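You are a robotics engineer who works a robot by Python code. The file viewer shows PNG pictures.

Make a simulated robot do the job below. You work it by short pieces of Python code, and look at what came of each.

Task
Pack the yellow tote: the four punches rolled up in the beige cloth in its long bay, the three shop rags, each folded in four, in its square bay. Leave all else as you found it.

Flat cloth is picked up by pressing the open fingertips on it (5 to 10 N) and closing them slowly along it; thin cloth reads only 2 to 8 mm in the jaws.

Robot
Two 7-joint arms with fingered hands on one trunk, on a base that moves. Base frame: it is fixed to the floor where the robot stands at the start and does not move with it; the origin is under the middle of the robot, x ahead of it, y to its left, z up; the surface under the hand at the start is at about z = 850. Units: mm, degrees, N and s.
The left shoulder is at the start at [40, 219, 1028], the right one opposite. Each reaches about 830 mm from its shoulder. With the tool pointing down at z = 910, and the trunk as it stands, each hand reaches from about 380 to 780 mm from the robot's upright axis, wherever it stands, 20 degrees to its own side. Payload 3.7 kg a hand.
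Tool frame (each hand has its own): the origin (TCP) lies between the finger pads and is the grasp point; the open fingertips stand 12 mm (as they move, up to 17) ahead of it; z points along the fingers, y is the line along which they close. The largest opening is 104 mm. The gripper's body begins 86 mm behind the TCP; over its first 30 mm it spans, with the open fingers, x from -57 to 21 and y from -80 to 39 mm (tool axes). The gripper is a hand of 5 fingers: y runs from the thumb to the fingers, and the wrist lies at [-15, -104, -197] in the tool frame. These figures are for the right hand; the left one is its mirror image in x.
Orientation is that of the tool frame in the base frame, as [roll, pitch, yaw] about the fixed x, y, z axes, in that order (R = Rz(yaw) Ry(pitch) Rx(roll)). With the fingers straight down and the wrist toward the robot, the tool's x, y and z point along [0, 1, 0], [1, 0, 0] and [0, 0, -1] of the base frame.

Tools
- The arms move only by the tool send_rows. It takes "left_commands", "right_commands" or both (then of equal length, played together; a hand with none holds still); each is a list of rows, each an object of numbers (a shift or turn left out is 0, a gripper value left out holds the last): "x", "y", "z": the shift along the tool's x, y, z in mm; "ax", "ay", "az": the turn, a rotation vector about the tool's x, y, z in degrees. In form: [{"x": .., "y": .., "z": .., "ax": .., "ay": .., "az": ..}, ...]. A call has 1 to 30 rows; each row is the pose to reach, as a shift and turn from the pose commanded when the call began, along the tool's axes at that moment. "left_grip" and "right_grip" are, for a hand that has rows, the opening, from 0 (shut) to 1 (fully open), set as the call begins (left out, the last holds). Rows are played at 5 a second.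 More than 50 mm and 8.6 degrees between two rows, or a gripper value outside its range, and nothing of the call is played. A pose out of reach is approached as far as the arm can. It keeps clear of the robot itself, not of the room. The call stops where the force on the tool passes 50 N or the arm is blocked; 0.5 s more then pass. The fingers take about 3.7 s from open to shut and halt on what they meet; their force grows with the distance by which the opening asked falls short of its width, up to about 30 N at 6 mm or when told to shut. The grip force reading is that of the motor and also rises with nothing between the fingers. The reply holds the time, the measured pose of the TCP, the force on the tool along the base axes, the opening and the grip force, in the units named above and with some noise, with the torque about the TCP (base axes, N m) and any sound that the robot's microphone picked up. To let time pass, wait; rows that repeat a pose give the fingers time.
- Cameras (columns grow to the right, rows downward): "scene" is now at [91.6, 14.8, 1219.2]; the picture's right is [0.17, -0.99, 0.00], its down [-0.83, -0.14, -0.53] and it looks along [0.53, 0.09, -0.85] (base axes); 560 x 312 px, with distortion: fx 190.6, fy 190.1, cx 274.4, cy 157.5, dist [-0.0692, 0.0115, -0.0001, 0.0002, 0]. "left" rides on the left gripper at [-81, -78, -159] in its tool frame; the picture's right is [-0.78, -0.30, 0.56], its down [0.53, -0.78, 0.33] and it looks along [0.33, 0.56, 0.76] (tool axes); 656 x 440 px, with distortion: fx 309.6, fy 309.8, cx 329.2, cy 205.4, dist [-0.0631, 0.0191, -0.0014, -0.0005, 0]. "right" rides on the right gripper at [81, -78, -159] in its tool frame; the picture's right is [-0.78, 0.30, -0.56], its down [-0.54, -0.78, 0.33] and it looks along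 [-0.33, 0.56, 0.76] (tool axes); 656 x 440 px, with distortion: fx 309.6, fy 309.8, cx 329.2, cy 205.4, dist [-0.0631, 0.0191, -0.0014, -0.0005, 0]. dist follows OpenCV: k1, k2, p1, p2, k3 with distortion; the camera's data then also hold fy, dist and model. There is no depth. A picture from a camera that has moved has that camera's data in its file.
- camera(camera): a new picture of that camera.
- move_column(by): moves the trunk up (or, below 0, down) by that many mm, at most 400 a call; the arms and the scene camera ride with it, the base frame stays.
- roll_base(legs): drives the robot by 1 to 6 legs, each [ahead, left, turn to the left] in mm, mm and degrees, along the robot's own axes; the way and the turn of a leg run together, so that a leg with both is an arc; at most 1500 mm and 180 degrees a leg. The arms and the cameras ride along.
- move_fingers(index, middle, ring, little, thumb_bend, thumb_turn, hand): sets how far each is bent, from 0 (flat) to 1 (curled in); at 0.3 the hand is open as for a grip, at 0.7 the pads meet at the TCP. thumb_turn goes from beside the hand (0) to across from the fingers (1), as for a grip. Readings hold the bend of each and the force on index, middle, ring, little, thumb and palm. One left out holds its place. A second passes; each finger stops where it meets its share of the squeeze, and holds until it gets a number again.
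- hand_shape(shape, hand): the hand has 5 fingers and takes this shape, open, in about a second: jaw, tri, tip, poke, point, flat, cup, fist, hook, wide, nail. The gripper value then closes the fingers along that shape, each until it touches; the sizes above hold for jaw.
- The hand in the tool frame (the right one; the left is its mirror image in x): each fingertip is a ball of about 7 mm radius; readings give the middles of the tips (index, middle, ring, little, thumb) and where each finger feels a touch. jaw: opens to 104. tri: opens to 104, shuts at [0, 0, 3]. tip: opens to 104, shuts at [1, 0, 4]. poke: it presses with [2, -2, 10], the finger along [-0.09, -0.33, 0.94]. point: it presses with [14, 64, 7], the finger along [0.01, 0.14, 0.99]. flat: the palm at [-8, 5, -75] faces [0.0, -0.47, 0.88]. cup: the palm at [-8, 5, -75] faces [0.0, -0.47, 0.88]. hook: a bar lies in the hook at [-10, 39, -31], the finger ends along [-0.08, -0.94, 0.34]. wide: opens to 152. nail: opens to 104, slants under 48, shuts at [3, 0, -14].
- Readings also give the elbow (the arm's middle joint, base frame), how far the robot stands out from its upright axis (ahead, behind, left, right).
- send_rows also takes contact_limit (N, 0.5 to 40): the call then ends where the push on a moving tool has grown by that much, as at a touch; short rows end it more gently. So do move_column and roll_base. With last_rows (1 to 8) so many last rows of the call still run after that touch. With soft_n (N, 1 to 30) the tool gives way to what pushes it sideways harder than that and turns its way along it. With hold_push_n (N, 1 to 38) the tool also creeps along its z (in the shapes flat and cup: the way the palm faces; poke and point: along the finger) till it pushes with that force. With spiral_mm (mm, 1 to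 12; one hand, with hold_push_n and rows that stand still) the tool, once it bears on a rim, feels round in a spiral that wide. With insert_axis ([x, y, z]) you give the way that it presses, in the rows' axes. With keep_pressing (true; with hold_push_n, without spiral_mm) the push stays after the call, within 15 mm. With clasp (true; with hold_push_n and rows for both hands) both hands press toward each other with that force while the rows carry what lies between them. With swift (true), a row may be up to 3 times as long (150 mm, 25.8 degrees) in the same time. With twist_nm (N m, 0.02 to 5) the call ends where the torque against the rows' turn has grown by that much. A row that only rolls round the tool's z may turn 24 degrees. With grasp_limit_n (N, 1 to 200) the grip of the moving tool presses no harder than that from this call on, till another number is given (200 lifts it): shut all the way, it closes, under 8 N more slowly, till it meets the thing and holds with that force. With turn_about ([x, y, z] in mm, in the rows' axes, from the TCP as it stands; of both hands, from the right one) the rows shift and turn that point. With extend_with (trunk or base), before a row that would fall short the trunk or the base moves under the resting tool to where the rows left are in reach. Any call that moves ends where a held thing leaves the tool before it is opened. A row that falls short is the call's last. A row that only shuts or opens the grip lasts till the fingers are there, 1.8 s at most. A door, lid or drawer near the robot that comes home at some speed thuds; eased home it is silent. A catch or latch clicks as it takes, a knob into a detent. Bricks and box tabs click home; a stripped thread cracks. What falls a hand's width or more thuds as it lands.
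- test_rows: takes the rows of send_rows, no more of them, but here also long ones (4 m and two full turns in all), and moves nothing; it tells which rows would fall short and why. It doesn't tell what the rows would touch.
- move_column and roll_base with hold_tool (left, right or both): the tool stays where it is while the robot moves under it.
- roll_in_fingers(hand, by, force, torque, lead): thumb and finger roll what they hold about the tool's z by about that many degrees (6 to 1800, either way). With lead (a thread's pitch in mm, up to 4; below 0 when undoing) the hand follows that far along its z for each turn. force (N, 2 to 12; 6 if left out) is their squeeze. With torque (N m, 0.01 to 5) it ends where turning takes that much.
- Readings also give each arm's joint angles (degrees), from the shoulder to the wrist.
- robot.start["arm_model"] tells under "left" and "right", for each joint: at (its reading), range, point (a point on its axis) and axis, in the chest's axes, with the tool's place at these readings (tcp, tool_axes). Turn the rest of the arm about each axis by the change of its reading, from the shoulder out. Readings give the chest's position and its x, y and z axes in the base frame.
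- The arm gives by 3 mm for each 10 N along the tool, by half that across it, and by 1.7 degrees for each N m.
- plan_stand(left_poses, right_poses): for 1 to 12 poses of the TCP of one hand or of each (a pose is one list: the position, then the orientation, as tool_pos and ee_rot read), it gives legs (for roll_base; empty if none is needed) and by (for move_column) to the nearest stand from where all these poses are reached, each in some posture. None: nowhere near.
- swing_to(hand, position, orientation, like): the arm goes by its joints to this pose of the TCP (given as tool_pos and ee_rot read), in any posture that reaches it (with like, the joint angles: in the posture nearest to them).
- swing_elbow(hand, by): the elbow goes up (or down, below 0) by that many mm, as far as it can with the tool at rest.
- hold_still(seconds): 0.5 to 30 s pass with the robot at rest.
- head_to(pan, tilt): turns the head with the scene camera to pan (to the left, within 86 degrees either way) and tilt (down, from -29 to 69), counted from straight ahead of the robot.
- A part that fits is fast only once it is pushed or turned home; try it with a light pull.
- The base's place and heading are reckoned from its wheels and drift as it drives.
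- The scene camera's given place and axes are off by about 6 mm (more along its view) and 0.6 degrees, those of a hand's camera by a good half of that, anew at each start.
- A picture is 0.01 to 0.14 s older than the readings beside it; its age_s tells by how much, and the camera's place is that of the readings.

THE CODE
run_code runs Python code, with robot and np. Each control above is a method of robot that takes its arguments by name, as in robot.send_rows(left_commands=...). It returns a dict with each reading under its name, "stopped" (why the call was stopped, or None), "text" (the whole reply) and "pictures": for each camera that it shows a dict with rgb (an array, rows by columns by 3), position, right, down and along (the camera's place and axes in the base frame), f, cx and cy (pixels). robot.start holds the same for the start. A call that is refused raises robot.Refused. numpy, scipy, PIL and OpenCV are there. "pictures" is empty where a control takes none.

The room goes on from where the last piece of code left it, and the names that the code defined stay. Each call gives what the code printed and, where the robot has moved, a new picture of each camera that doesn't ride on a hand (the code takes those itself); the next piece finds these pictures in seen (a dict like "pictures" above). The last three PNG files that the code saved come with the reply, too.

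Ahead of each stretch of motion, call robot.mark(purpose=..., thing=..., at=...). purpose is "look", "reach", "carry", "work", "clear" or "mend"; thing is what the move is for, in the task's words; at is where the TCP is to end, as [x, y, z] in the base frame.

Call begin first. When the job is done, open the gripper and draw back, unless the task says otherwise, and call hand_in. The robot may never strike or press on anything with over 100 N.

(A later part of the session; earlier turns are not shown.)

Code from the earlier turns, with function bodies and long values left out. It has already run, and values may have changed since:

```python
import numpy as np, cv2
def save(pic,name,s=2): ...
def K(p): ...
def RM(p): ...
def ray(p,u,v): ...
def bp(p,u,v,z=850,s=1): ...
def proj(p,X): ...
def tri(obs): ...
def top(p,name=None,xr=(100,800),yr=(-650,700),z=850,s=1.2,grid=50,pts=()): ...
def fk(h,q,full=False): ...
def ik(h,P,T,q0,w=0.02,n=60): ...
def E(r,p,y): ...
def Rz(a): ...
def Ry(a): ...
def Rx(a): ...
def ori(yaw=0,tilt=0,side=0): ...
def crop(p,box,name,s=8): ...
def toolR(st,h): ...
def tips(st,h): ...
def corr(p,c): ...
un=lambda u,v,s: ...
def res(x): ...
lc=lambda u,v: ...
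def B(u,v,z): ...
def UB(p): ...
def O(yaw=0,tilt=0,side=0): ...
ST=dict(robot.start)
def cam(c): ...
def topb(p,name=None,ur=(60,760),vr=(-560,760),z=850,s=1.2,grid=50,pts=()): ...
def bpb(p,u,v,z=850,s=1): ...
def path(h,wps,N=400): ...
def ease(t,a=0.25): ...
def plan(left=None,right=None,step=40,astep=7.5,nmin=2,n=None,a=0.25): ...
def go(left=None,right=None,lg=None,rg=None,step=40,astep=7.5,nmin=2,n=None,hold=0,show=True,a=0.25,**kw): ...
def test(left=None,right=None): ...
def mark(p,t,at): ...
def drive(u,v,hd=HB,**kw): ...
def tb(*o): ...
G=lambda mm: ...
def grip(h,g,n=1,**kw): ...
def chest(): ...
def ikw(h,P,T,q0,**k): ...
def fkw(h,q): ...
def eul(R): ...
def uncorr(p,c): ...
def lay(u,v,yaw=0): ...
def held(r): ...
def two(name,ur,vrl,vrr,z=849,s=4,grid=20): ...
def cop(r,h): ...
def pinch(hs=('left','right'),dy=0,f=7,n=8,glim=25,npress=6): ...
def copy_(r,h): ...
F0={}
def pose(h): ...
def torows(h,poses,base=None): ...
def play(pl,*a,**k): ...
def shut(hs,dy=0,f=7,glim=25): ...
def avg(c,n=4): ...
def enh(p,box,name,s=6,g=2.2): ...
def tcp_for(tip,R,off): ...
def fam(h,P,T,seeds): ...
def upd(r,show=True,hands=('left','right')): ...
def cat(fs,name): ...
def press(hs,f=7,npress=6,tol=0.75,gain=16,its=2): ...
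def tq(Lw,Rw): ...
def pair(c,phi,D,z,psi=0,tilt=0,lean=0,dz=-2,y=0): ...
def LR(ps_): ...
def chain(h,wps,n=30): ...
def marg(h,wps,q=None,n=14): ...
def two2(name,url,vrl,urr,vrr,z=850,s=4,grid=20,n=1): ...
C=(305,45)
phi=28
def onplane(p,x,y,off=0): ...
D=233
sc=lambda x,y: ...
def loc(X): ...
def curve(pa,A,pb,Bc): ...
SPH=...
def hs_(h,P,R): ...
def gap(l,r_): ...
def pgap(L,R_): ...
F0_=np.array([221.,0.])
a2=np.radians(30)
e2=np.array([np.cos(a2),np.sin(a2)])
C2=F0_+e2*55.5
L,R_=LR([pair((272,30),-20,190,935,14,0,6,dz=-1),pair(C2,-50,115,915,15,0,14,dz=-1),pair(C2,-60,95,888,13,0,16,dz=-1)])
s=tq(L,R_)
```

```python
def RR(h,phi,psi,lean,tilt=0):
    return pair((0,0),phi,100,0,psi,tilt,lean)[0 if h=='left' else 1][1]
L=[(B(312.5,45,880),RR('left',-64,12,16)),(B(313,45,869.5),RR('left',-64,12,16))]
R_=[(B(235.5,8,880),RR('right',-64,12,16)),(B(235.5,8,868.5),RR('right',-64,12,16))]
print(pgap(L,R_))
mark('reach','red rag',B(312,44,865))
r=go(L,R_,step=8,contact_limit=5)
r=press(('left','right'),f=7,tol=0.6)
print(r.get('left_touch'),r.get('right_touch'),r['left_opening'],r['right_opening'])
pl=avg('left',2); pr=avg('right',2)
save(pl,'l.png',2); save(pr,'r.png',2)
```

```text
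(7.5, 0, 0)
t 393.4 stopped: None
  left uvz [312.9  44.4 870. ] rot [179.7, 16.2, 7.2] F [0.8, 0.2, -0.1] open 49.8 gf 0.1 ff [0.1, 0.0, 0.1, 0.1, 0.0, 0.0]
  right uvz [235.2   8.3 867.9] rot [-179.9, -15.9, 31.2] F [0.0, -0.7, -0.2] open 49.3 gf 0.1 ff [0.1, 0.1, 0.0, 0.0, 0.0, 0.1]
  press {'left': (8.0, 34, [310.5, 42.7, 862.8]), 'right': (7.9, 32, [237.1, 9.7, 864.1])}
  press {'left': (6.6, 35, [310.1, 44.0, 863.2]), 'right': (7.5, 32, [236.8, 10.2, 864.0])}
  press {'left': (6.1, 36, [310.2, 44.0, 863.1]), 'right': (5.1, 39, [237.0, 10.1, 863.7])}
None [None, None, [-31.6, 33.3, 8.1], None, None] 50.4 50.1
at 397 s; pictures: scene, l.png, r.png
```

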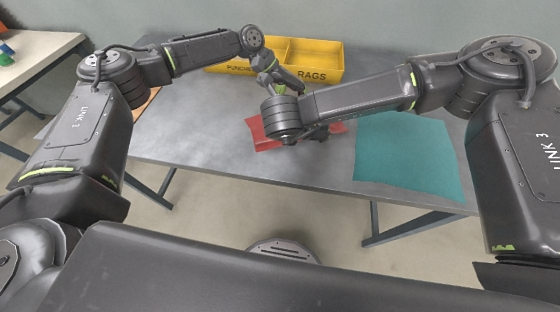

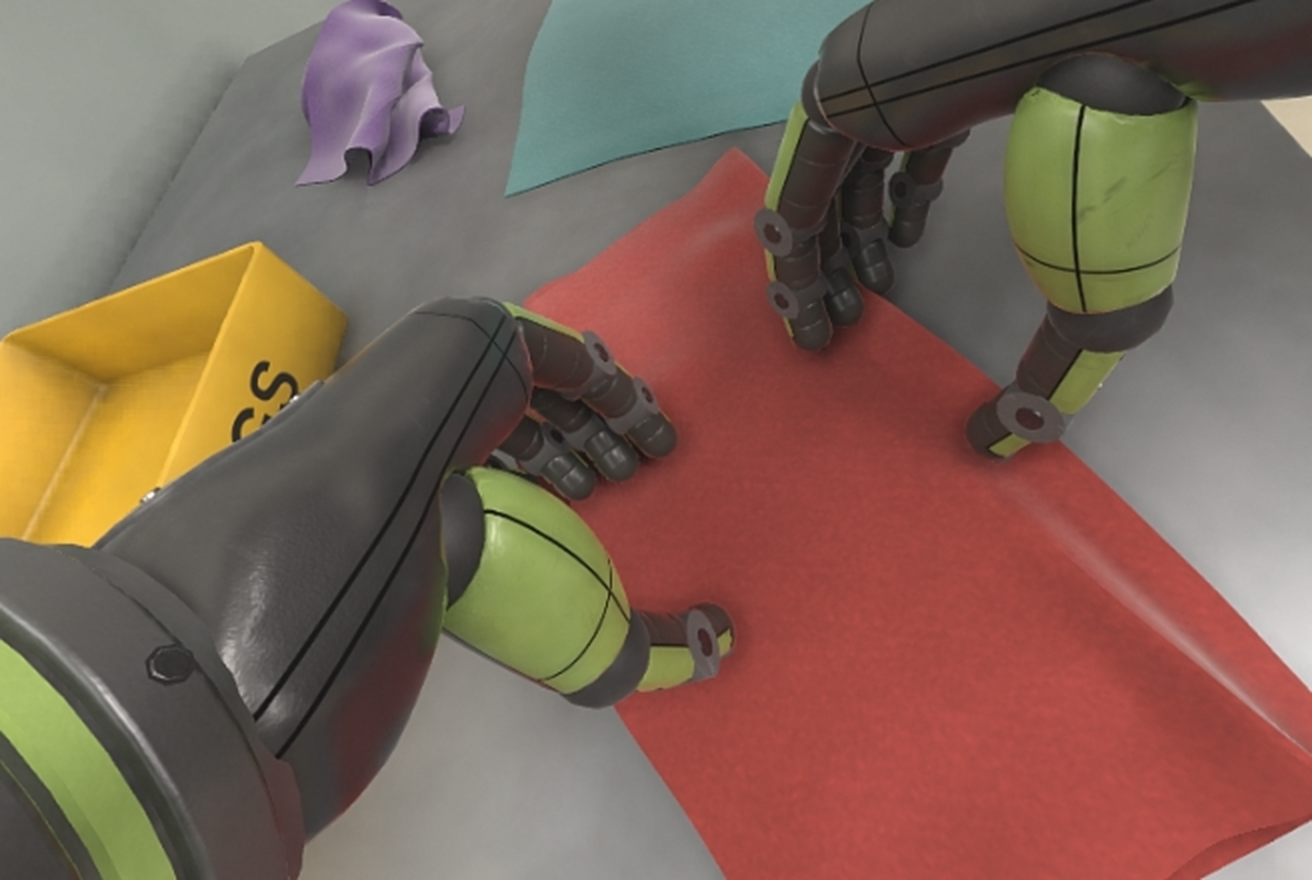

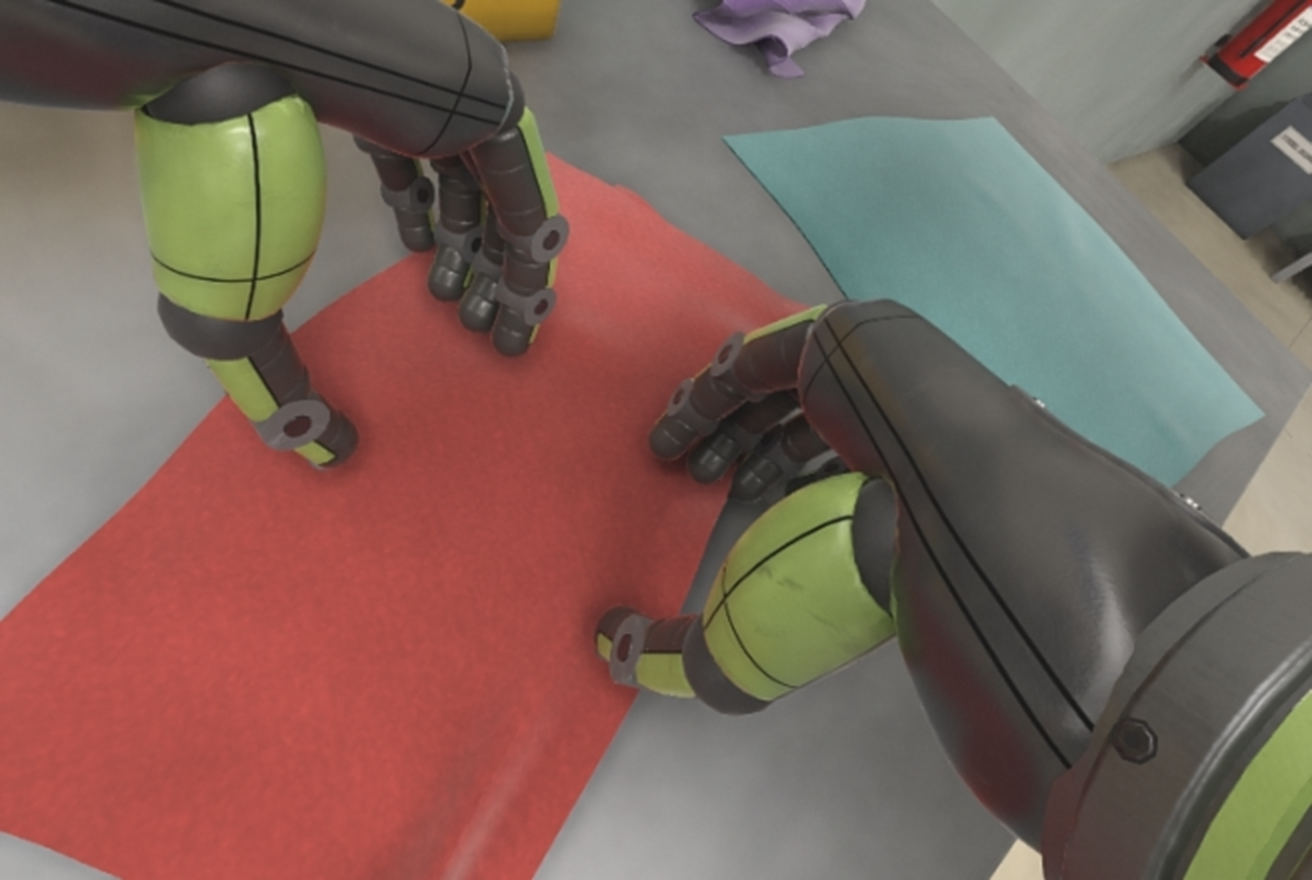

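```python
print(ST['text'])
pl=cam('left'); pr=cam('right'); ps=cam('scene')
save(pl,'l.png'); save(pr,'r.png'); cat(['l.png','r.png'],'lr.png')
topb(ps,'s.png',ur=(60,760),vr=(-560,420),s=1.2,pts=[UB(t) for h in ('left','right') for t in tips(ST,h)])
print(F0)
```

```text
t: 397.2
left_tool_pos: [313.2, 7.5, 863.1]
left_ee_rot: [178.6, 15.9, 7.2]
left_contact_force: [0.4, 0.6, 6.3]
left_mean force: [0.75, 0.77, 6.79]
left_moment: [-0.25, -0.02, -0.06]
left_opening: 50.4
left_grip_force: 0.0
left_shape: jaw
left_bend: [0.51, 0.51, 0.51, 0.5, 0.51, 1.0]
left_finger forces: [0.0, 0.1, 0.0, 0.0, 0.1, 0.0]
left_fingertips: [[-6.5, 32.4, 4.4], [11.7, 33.4, 4.9], [28.1, 32.1, -0.2], [42.1, 35.0, -11.9], [0.0, -33.2, 3.4]]
left_joint angles: [87.3, 27.8, -95.0, 73.0, 125.1, -59.5, -37.2]
left_elbow: [169.9, 340.0, 1081.9]
right_tool_pos: [236.6, -17.6, 863.7]
right_ee_rot: [178.7, -15.9, 31.3]
right_contact_force: [-0.2, 0.2, 5.2]
right_mean force: [-0.33, -0.15, 5.91]
right_moment: [-0.15, -0.04, 0.04]
right_opening: 50.1
right_grip_force: 0.1
right_shape: jaw
right_bend: [0.51, 0.5, 0.51, 0.51, 0.5, 1.0]
right_finger forces: [0.1, 0.1, 3.5, 0.0, 0.0, 0.0]
right_fingertips: [[6.1, 32.2, 4.1], [-11.2, 32.7, 4.4], [-26.7, 33.6, 0.0], [-42.6, 33.8, -12.2], [-0.2, -33.2, 2.9]]
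right_touch: [-, -, [-31.6, 33.3, 8.1], -, -]
right_joint angles: [97.5, 5.8, -106.3, 109.6, -116.3, 102.9, -18.9]
right_elbow: [128.0, -240.9, 1132.9]
left joints allow a turn about the tool's z of: [50.0, -180.0]
right joints allow a turn about the tool's z of: [230.0, -160.0]
trunk travel left (down, up): [-334.0, 137.0]
robot x, y, heading: [-199.2, 32.5, -6.8]
stands out: [610.0, 380.0, 420.0, 300.0]
chest position: [-196.1, 31.7, 1096.6]
chest axes: [[0.9932, -0.1166, -0.0011], [0.1166, 0.9932, -0.001], [0.0013, 0.0008, 1.0]]
head pan, tilt: [9.8, 57.8]
{'left': (array([ 0.8,  0.2, -0.1]), array([-0.04,  0.13, -0.05])), 'right': (array([ 0. , -0.7, -0.2]), array([ 0.07, -0.02,  0.05]))}
at 397 s; pictures: s.png
```

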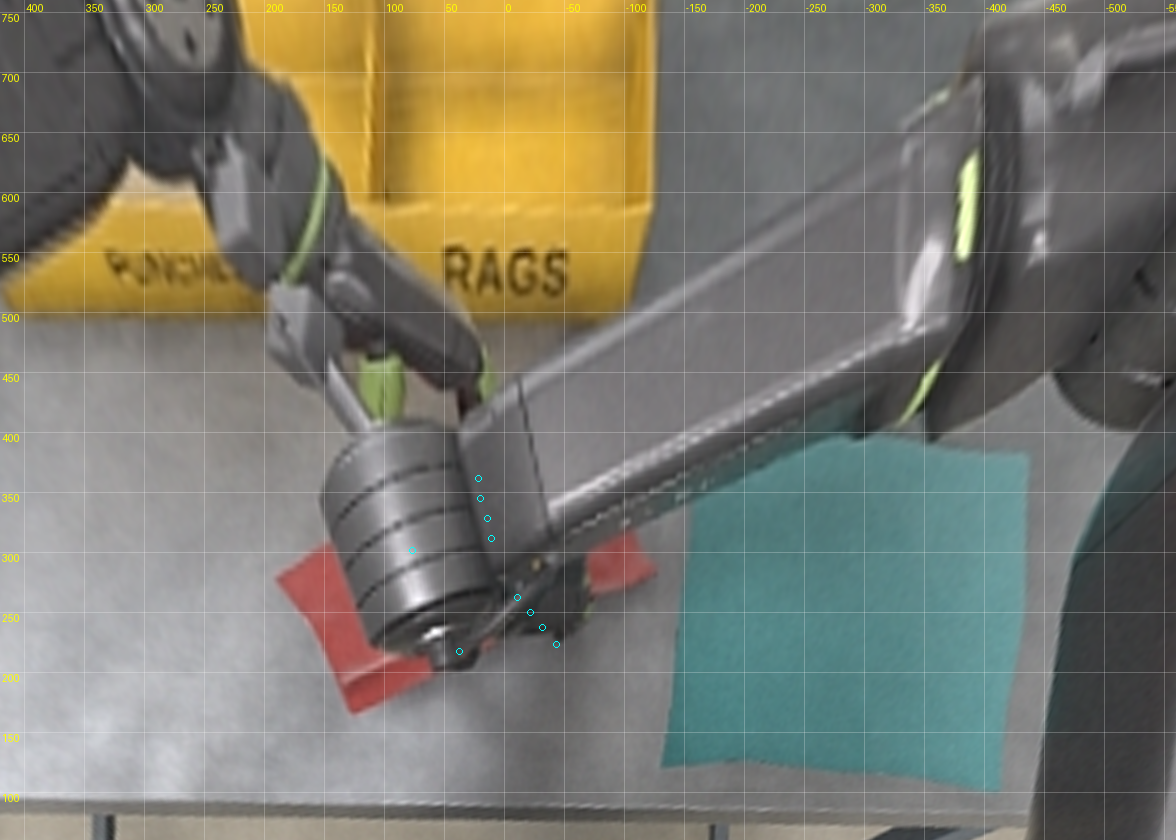

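View /tmp/lr.png

```text
The path /tmp/lr.png does not exist. Please provide a valid path.
```

```python
import os
print(os.getcwd(), os.listdir('.')[:20])
for h in ('left','right'):
    print(h,[UB(t).tolist() for t in tips(ST,h)])
save(pl,'l.png'); save(pr,'r.png')
```

```text
/workdir/runs/start0 ['now.json', '.link', 't.png', 't0.png', '.new', 'a.png', '.mark', 'c.png', 's.png', 'old.png', 'lr.png', '.shown', 't2.png', 'printed.txt', 'pics', 't1.png', 'b.png']
left [[311.0, 10.7, 861.4], [328.1, 13.9, 856.0], [344.4, 19.4, 856.3], [361.2, 20.9, 863.8], [301.1, 75.9, 859.1]]
right [[262.3, -11.1, 862.1], [249.5, -21.7, 857.1], [237.3, -32.3, 857.1], [222.6, -43.7, 864.5], [217.3, 36.7, 860.1]]
at 397 s; pictures: l.png, r.png
```

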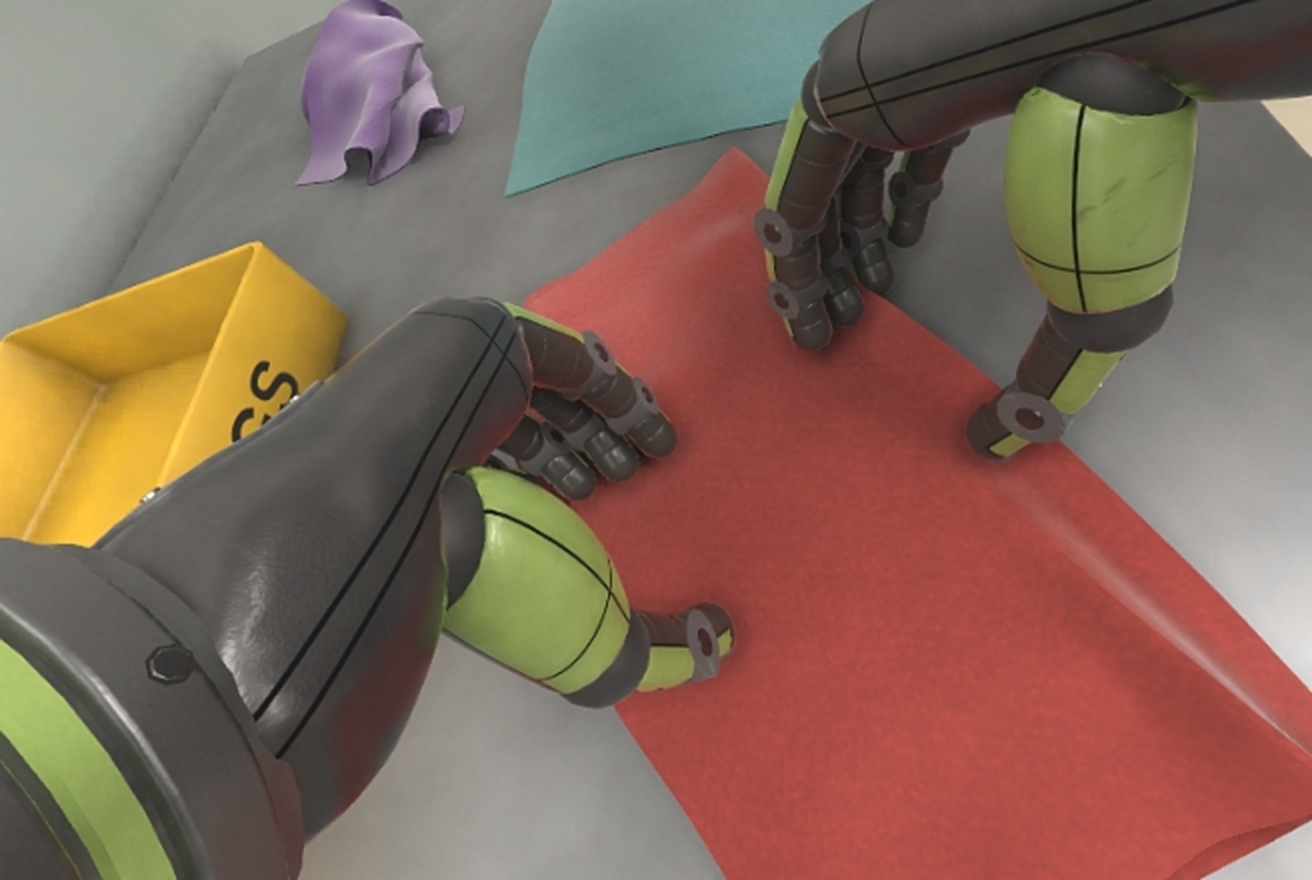

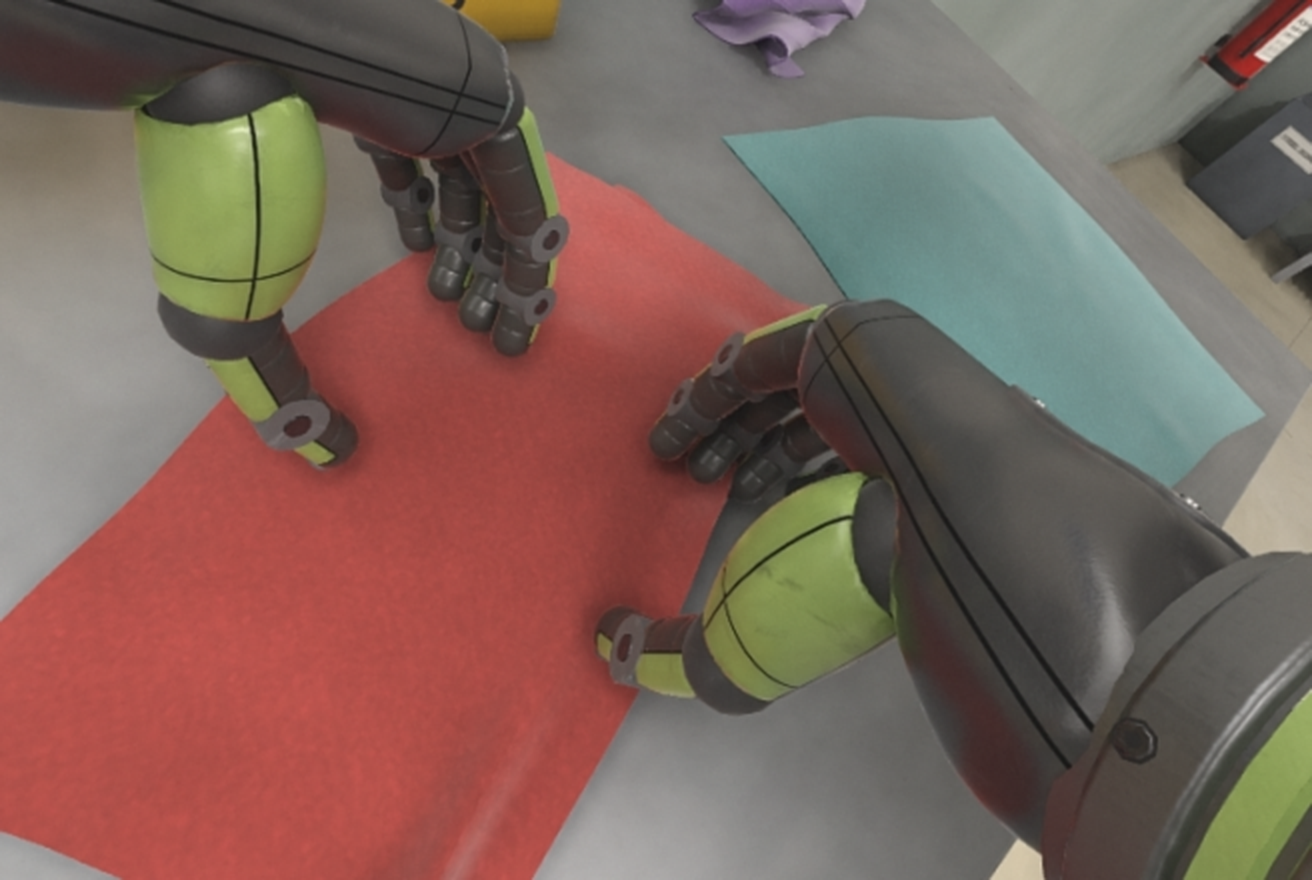

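```python
pl=avg('left',3); pr=avg('right',3)
pts=[UB(t) for h in ('left','right') for t in tips(ST,h)]
topb(pl,'tl.png',ur=(120,440),vr=(-160,220),z=851,s=3,grid=20,pts=pts)
topb(pr,'tr.png',ur=(120,440),vr=(-160,220),z=851,s=3,grid=20,pts=pts)
```

```text
at 397 s; pictures: tl.png, tr.png
```

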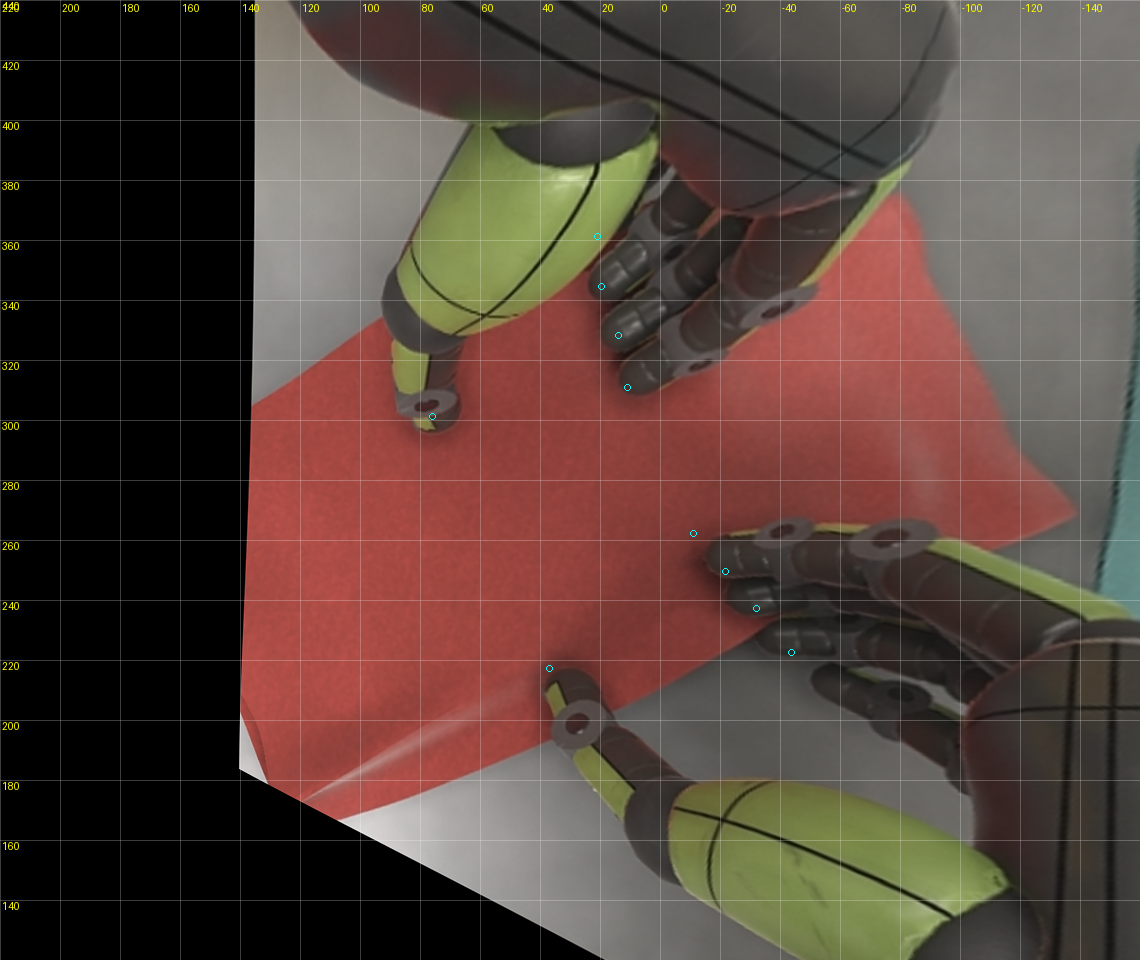

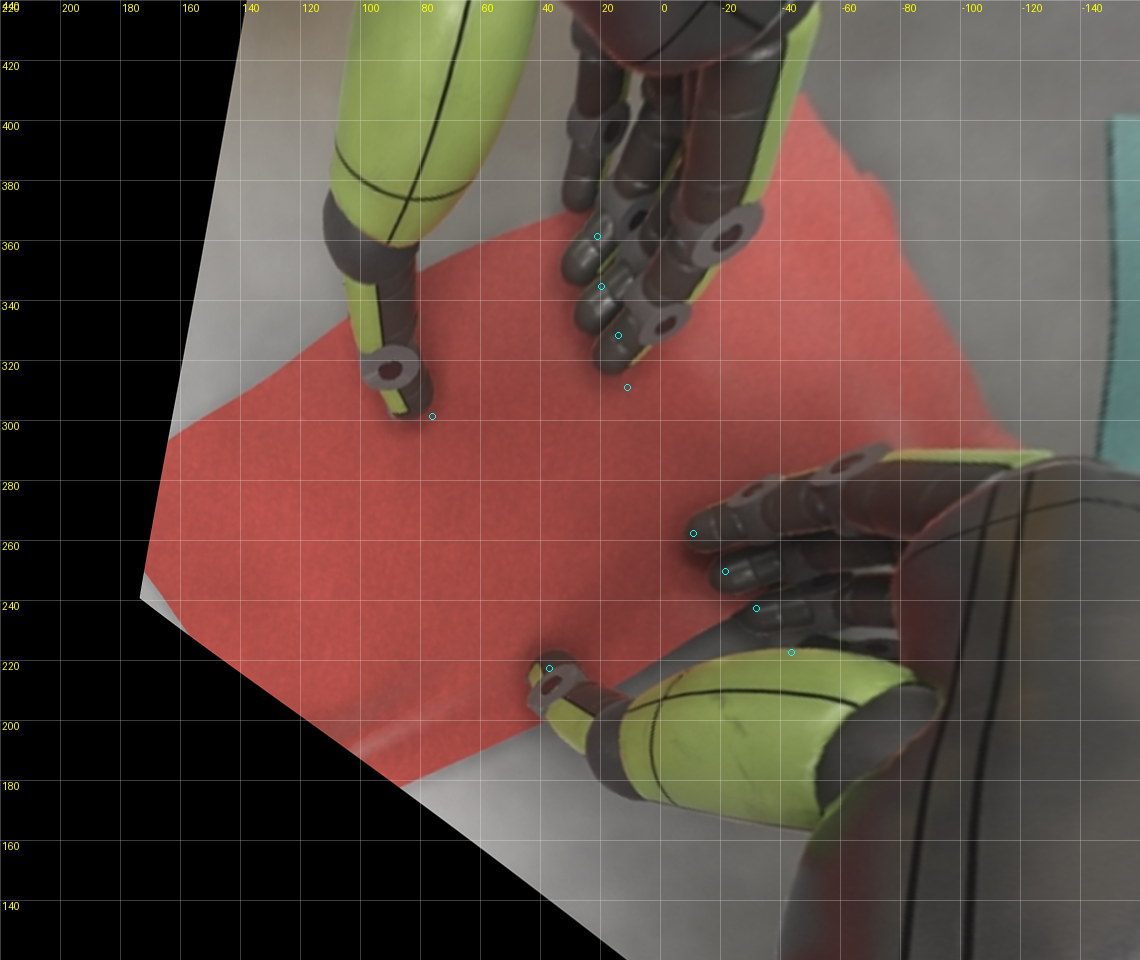

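```python
W={}
sh=B(16*.899,16*.438,0)-B(0,0,0)
for h in ('left','right'):
    p,R=pose(h); R2=R@Rx(-2.7)
    W[h]=[(p+[0,0,8],R@Rx(-1)),(p+sh+[0,0,8],R2),(p+sh+[0,0,2.0],R2)]
print(pgap(W['left'],W['right']), tq(W['left'],W['right']))
```

```text
(2.6, 0, 0) every row is in reach
at 397 s; pictures: scene
```

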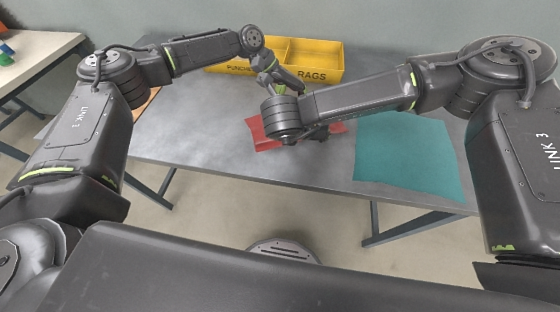

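```python
print(gap(pose('left'),pose('right')), gap(W['left'][-1],W['right'][-1]))
```

```text
(2.4, 0, 0) (3.3, 0, 0)
at 397 s; pictures: none, as the robot has not moved
```

```python
mark('reach','red shop rag',W['right'][-1][0])
r=go(W['left'],W['right'],n=4)
print(UB(ST['left_tool_pos']),UB(ST['right_tool_pos']),ST['left_contact_force'],ST['right_contact_force'])
r=press(('left','right'),f=7,npress=5,its=1)
for h in ('left','right'):
    print(h,[UB(t).tolist() for t in tips(ST,h)], ST[h+'_finger forces'])
pl=avg('left',2); pr=avg('right',2)
pts=[UB(t) for h in ('left','right') for t in tips(ST,h)]
topb(pl,'tl.png',ur=(120,440),vr=(-160,220),z=851,s=3,grid=20,pts=pts)
topb(pr,'tr.png',ur=(120,440),vr=(-160,220),z=851,s=3,grid=20,pts=pts)
```

```text
t 398.5 stopped: None
  left uvz [324.1  51.5 862. ] rot [176.3, 16.1, 7.1] F [1.0, 0.8, 1.7] open 50.4 gf 0.1 ff [0.0, 0.1, 0.1, 0.0, 0.1, 0.0]
  right uvz [251.4  16.6 862.9] rot [176.3, -16.1, 31.2] F [0.2, -0.9, 0.1] open 50.4 gf 0.0 ff [0.0, 0.1, 0.2, 0.0, 0.0, 0.0]
[324.1  51.5 862. ] [251.4  16.6 862.9] [1.0, 0.8, 1.7] [0.2, -0.9, 0.1]
  press {'left': (3.9, 26, [323.9, 51.1, 861.5]), 'right': (6.1, -19, [252.1, 17.3, 863.1])}
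  press {'left': (6.0, -19, [324.1, 50.3, 862.0]), 'right': (8.1, -16, [252.6, 17.0, 862.6])}
left [[325.3, 16.9, 861.9], [341.2, 21.0, 857.0], [358.6, 24.6, 856.7], [375.4, 27.8, 864.4], [315.3, 80.5, 856.6]] [0.0, 0.0, 0.0, 0.0, 1.2, 0.0]
right [[277.6, -4.6, 862.1], [265.0, -14.6, 857.4], [251.3, -24.9, 856.1], [237.5, -36.6, 864.1], [233.3, 43.4, 859.2]] [0.0, 0.0, 1.8, 0.0, 0.0, 0.1]
at 401 s; pictures: scene, tl.png, tr.png
```

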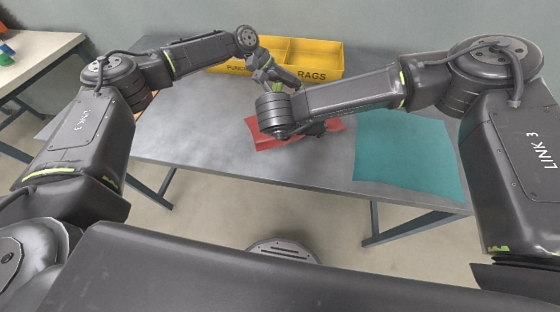

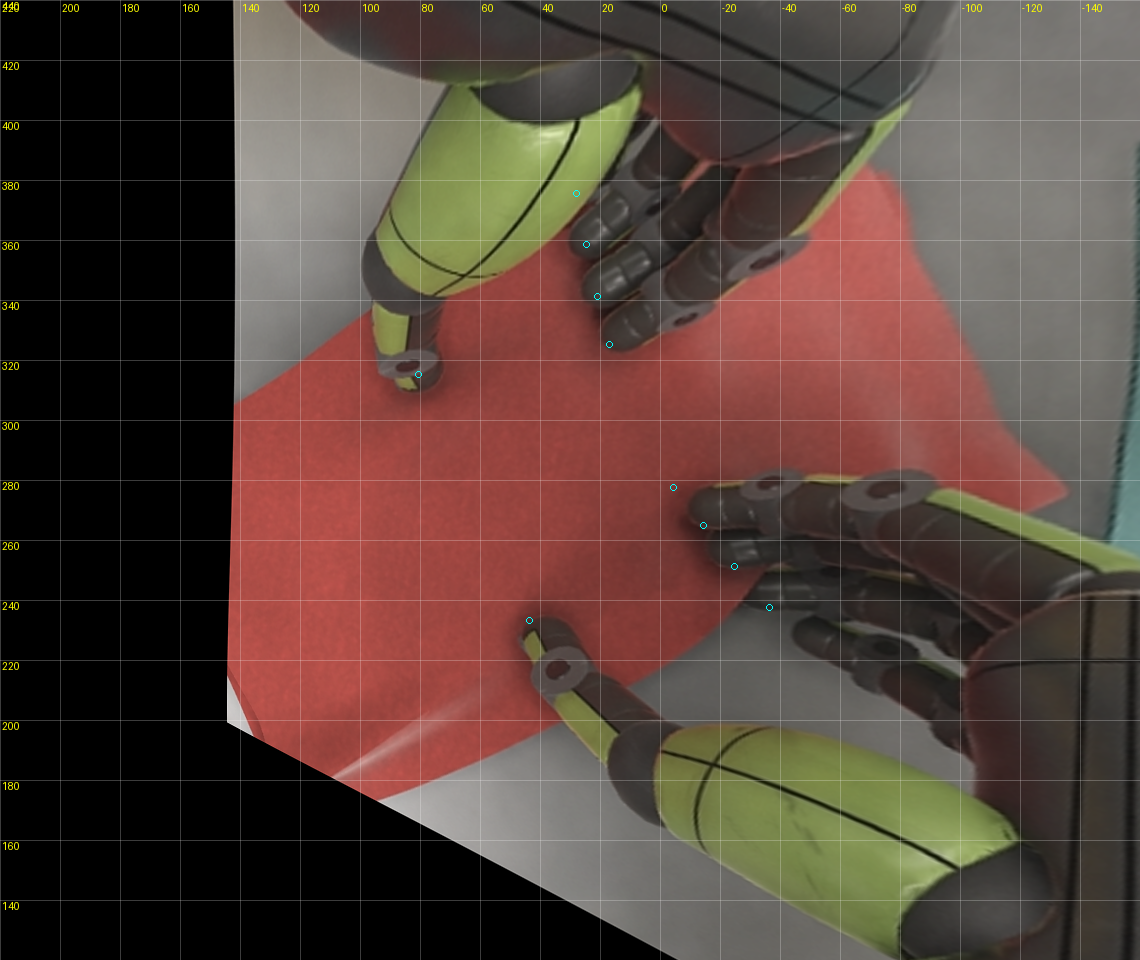

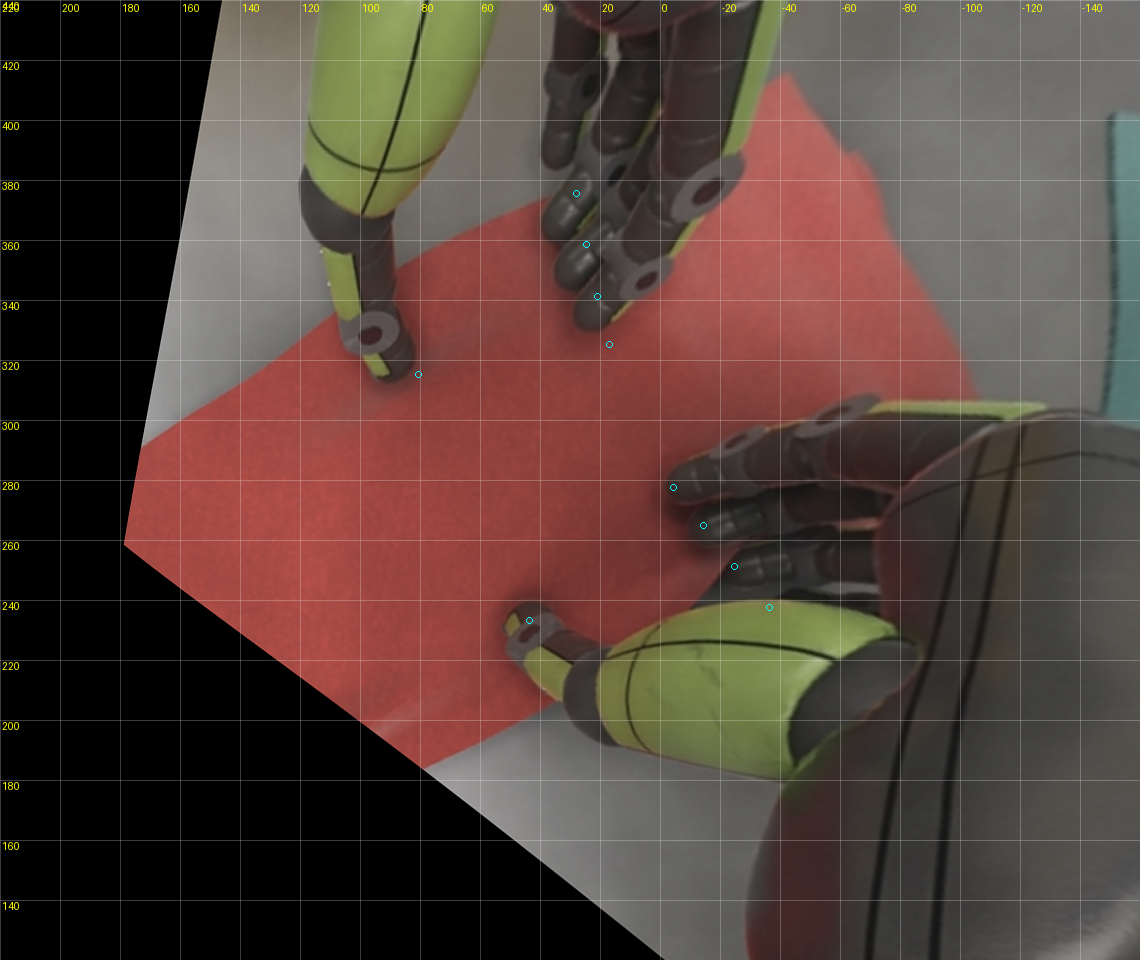

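```python
mark('reach','red shop rag',ST['right_tool_pos'])
r=shut(('left','right'),dy=0,f=6,glim=10)
pl=cam('left'); pr=cam('right'); save(pl,'l.png'); save(pr,'r.png')
```

```text
t 406.3 stopped: None
  left uvz [323.2  49.4 863.4] rot [175.7, 16.1, 7.0] F [-1.9, -0.1, 6.9] open 0.0 gf 10.6 ff [0.0, 0.9, 0.1, 0.0, 0.0, 0.0]
  right uvz [253.   16.6 864.2] rot [176.3, -16.4, 31.1] F [2.4, -1.7, 7.6] open 0.0 gf 10.3 ff [0.1, 0.0, 4.7, 0.0, 0.1, 0.0]
   left [[-5.9, 2.9, 4.7], [11.0, 3.7, 5.1], [-0.5, -11.5, 5.0]]
   right [[6.9, 5.3, 5.3], [-11.2, 4.8, 4.1], [-0.4, -8.9, 3.7]]
at 406 s; pictures: scene, l.png, r.png
```

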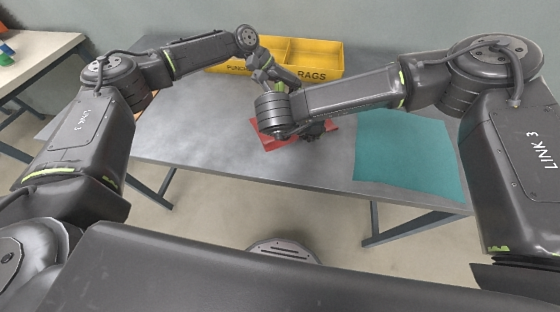

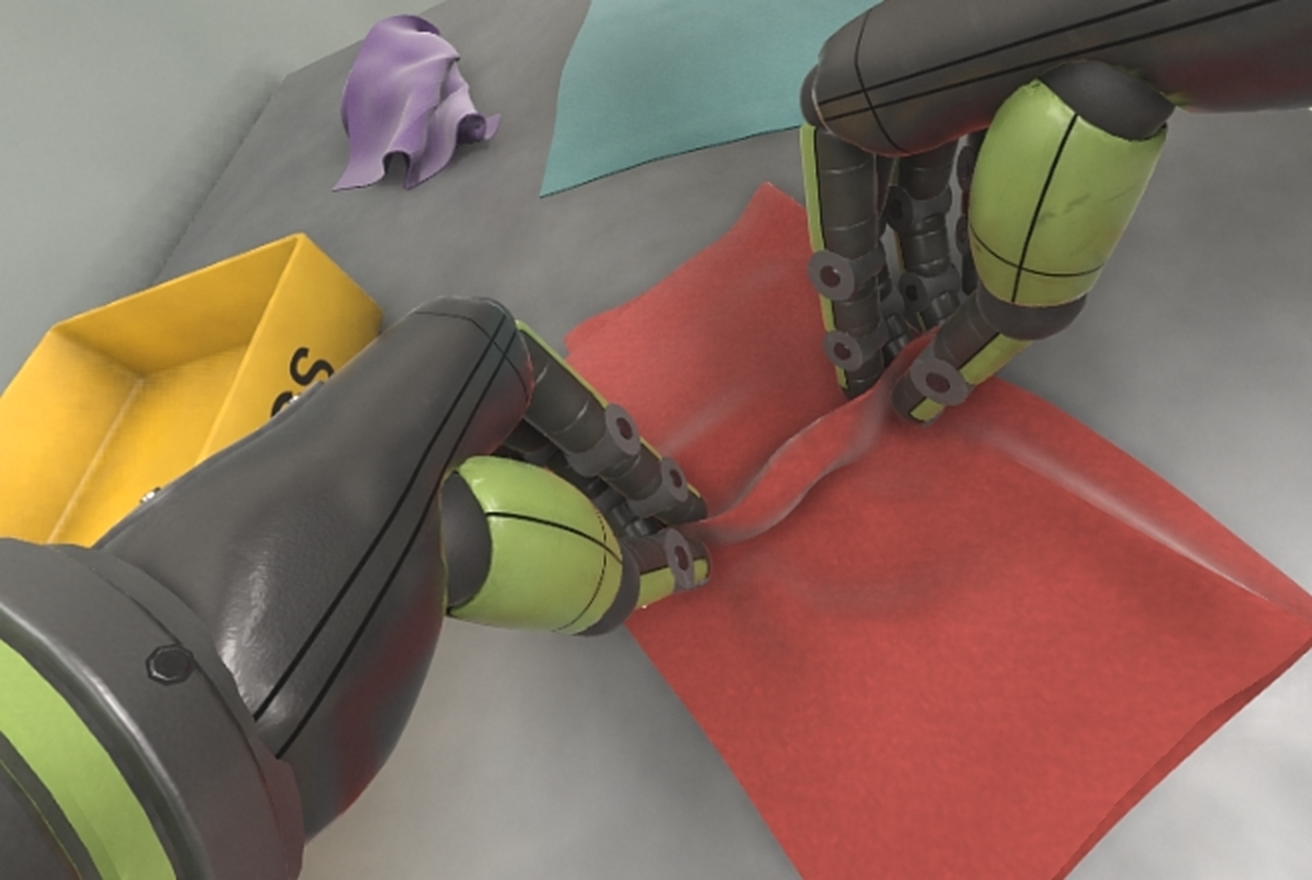

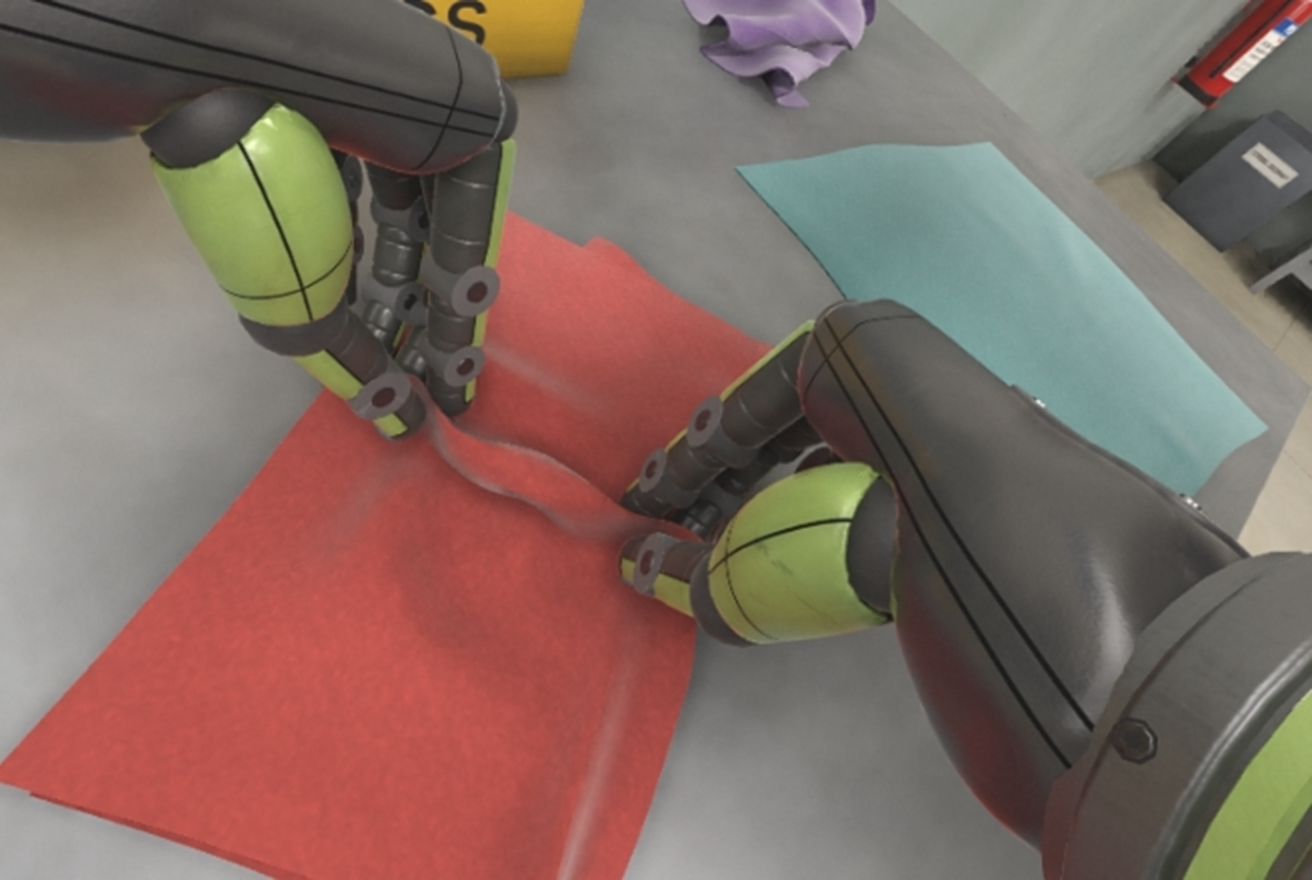

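```python
W={}
for h in ('left','right'):
    p,R=pose(h); W[h]=[(p+[0,0,50],R)]
mark('carry','red shop rag',W['right'][-1][0])
r=go(W['left'],W['right'],n=6)
for h in ('left','right'): print([ST[h+'_fingertips'][i] for i in (0,1,4)])
pl=cam('left'); pr=cam('right'); save(pl,'l.png'); save(pr,'r.png')
```

```text
t 408.6 stopped: None
  left uvz [324.3  51.1 913.3] rot [176.0, 16.2, 7.1] F [-0.8, -0.3, -0.5] open 0.0 gf 4.3 ff [0.0, 0.0, 0.0, 0.0, 0.0, 0.1]
  right uvz [251.2  16.1 914.6] rot [176.5, -16.3, 31.1] F [1.4, 0.1, -0.7] open 0.0 gf 4.5 ff [0.0, 0.1, 0.0, 0.0, 0.1, 0.1]
[[-6.4, 4.1, 5.2], [10.4, 4.3, 4.8], [-0.1, -9.4, 4.1]]
[[6.9, 5.3, 5.3], [-12.1, 5.9, 6.1], [-0.4, -8.9, 3.7]]
at 409 s; pictures: scene, l.png, r.png
```

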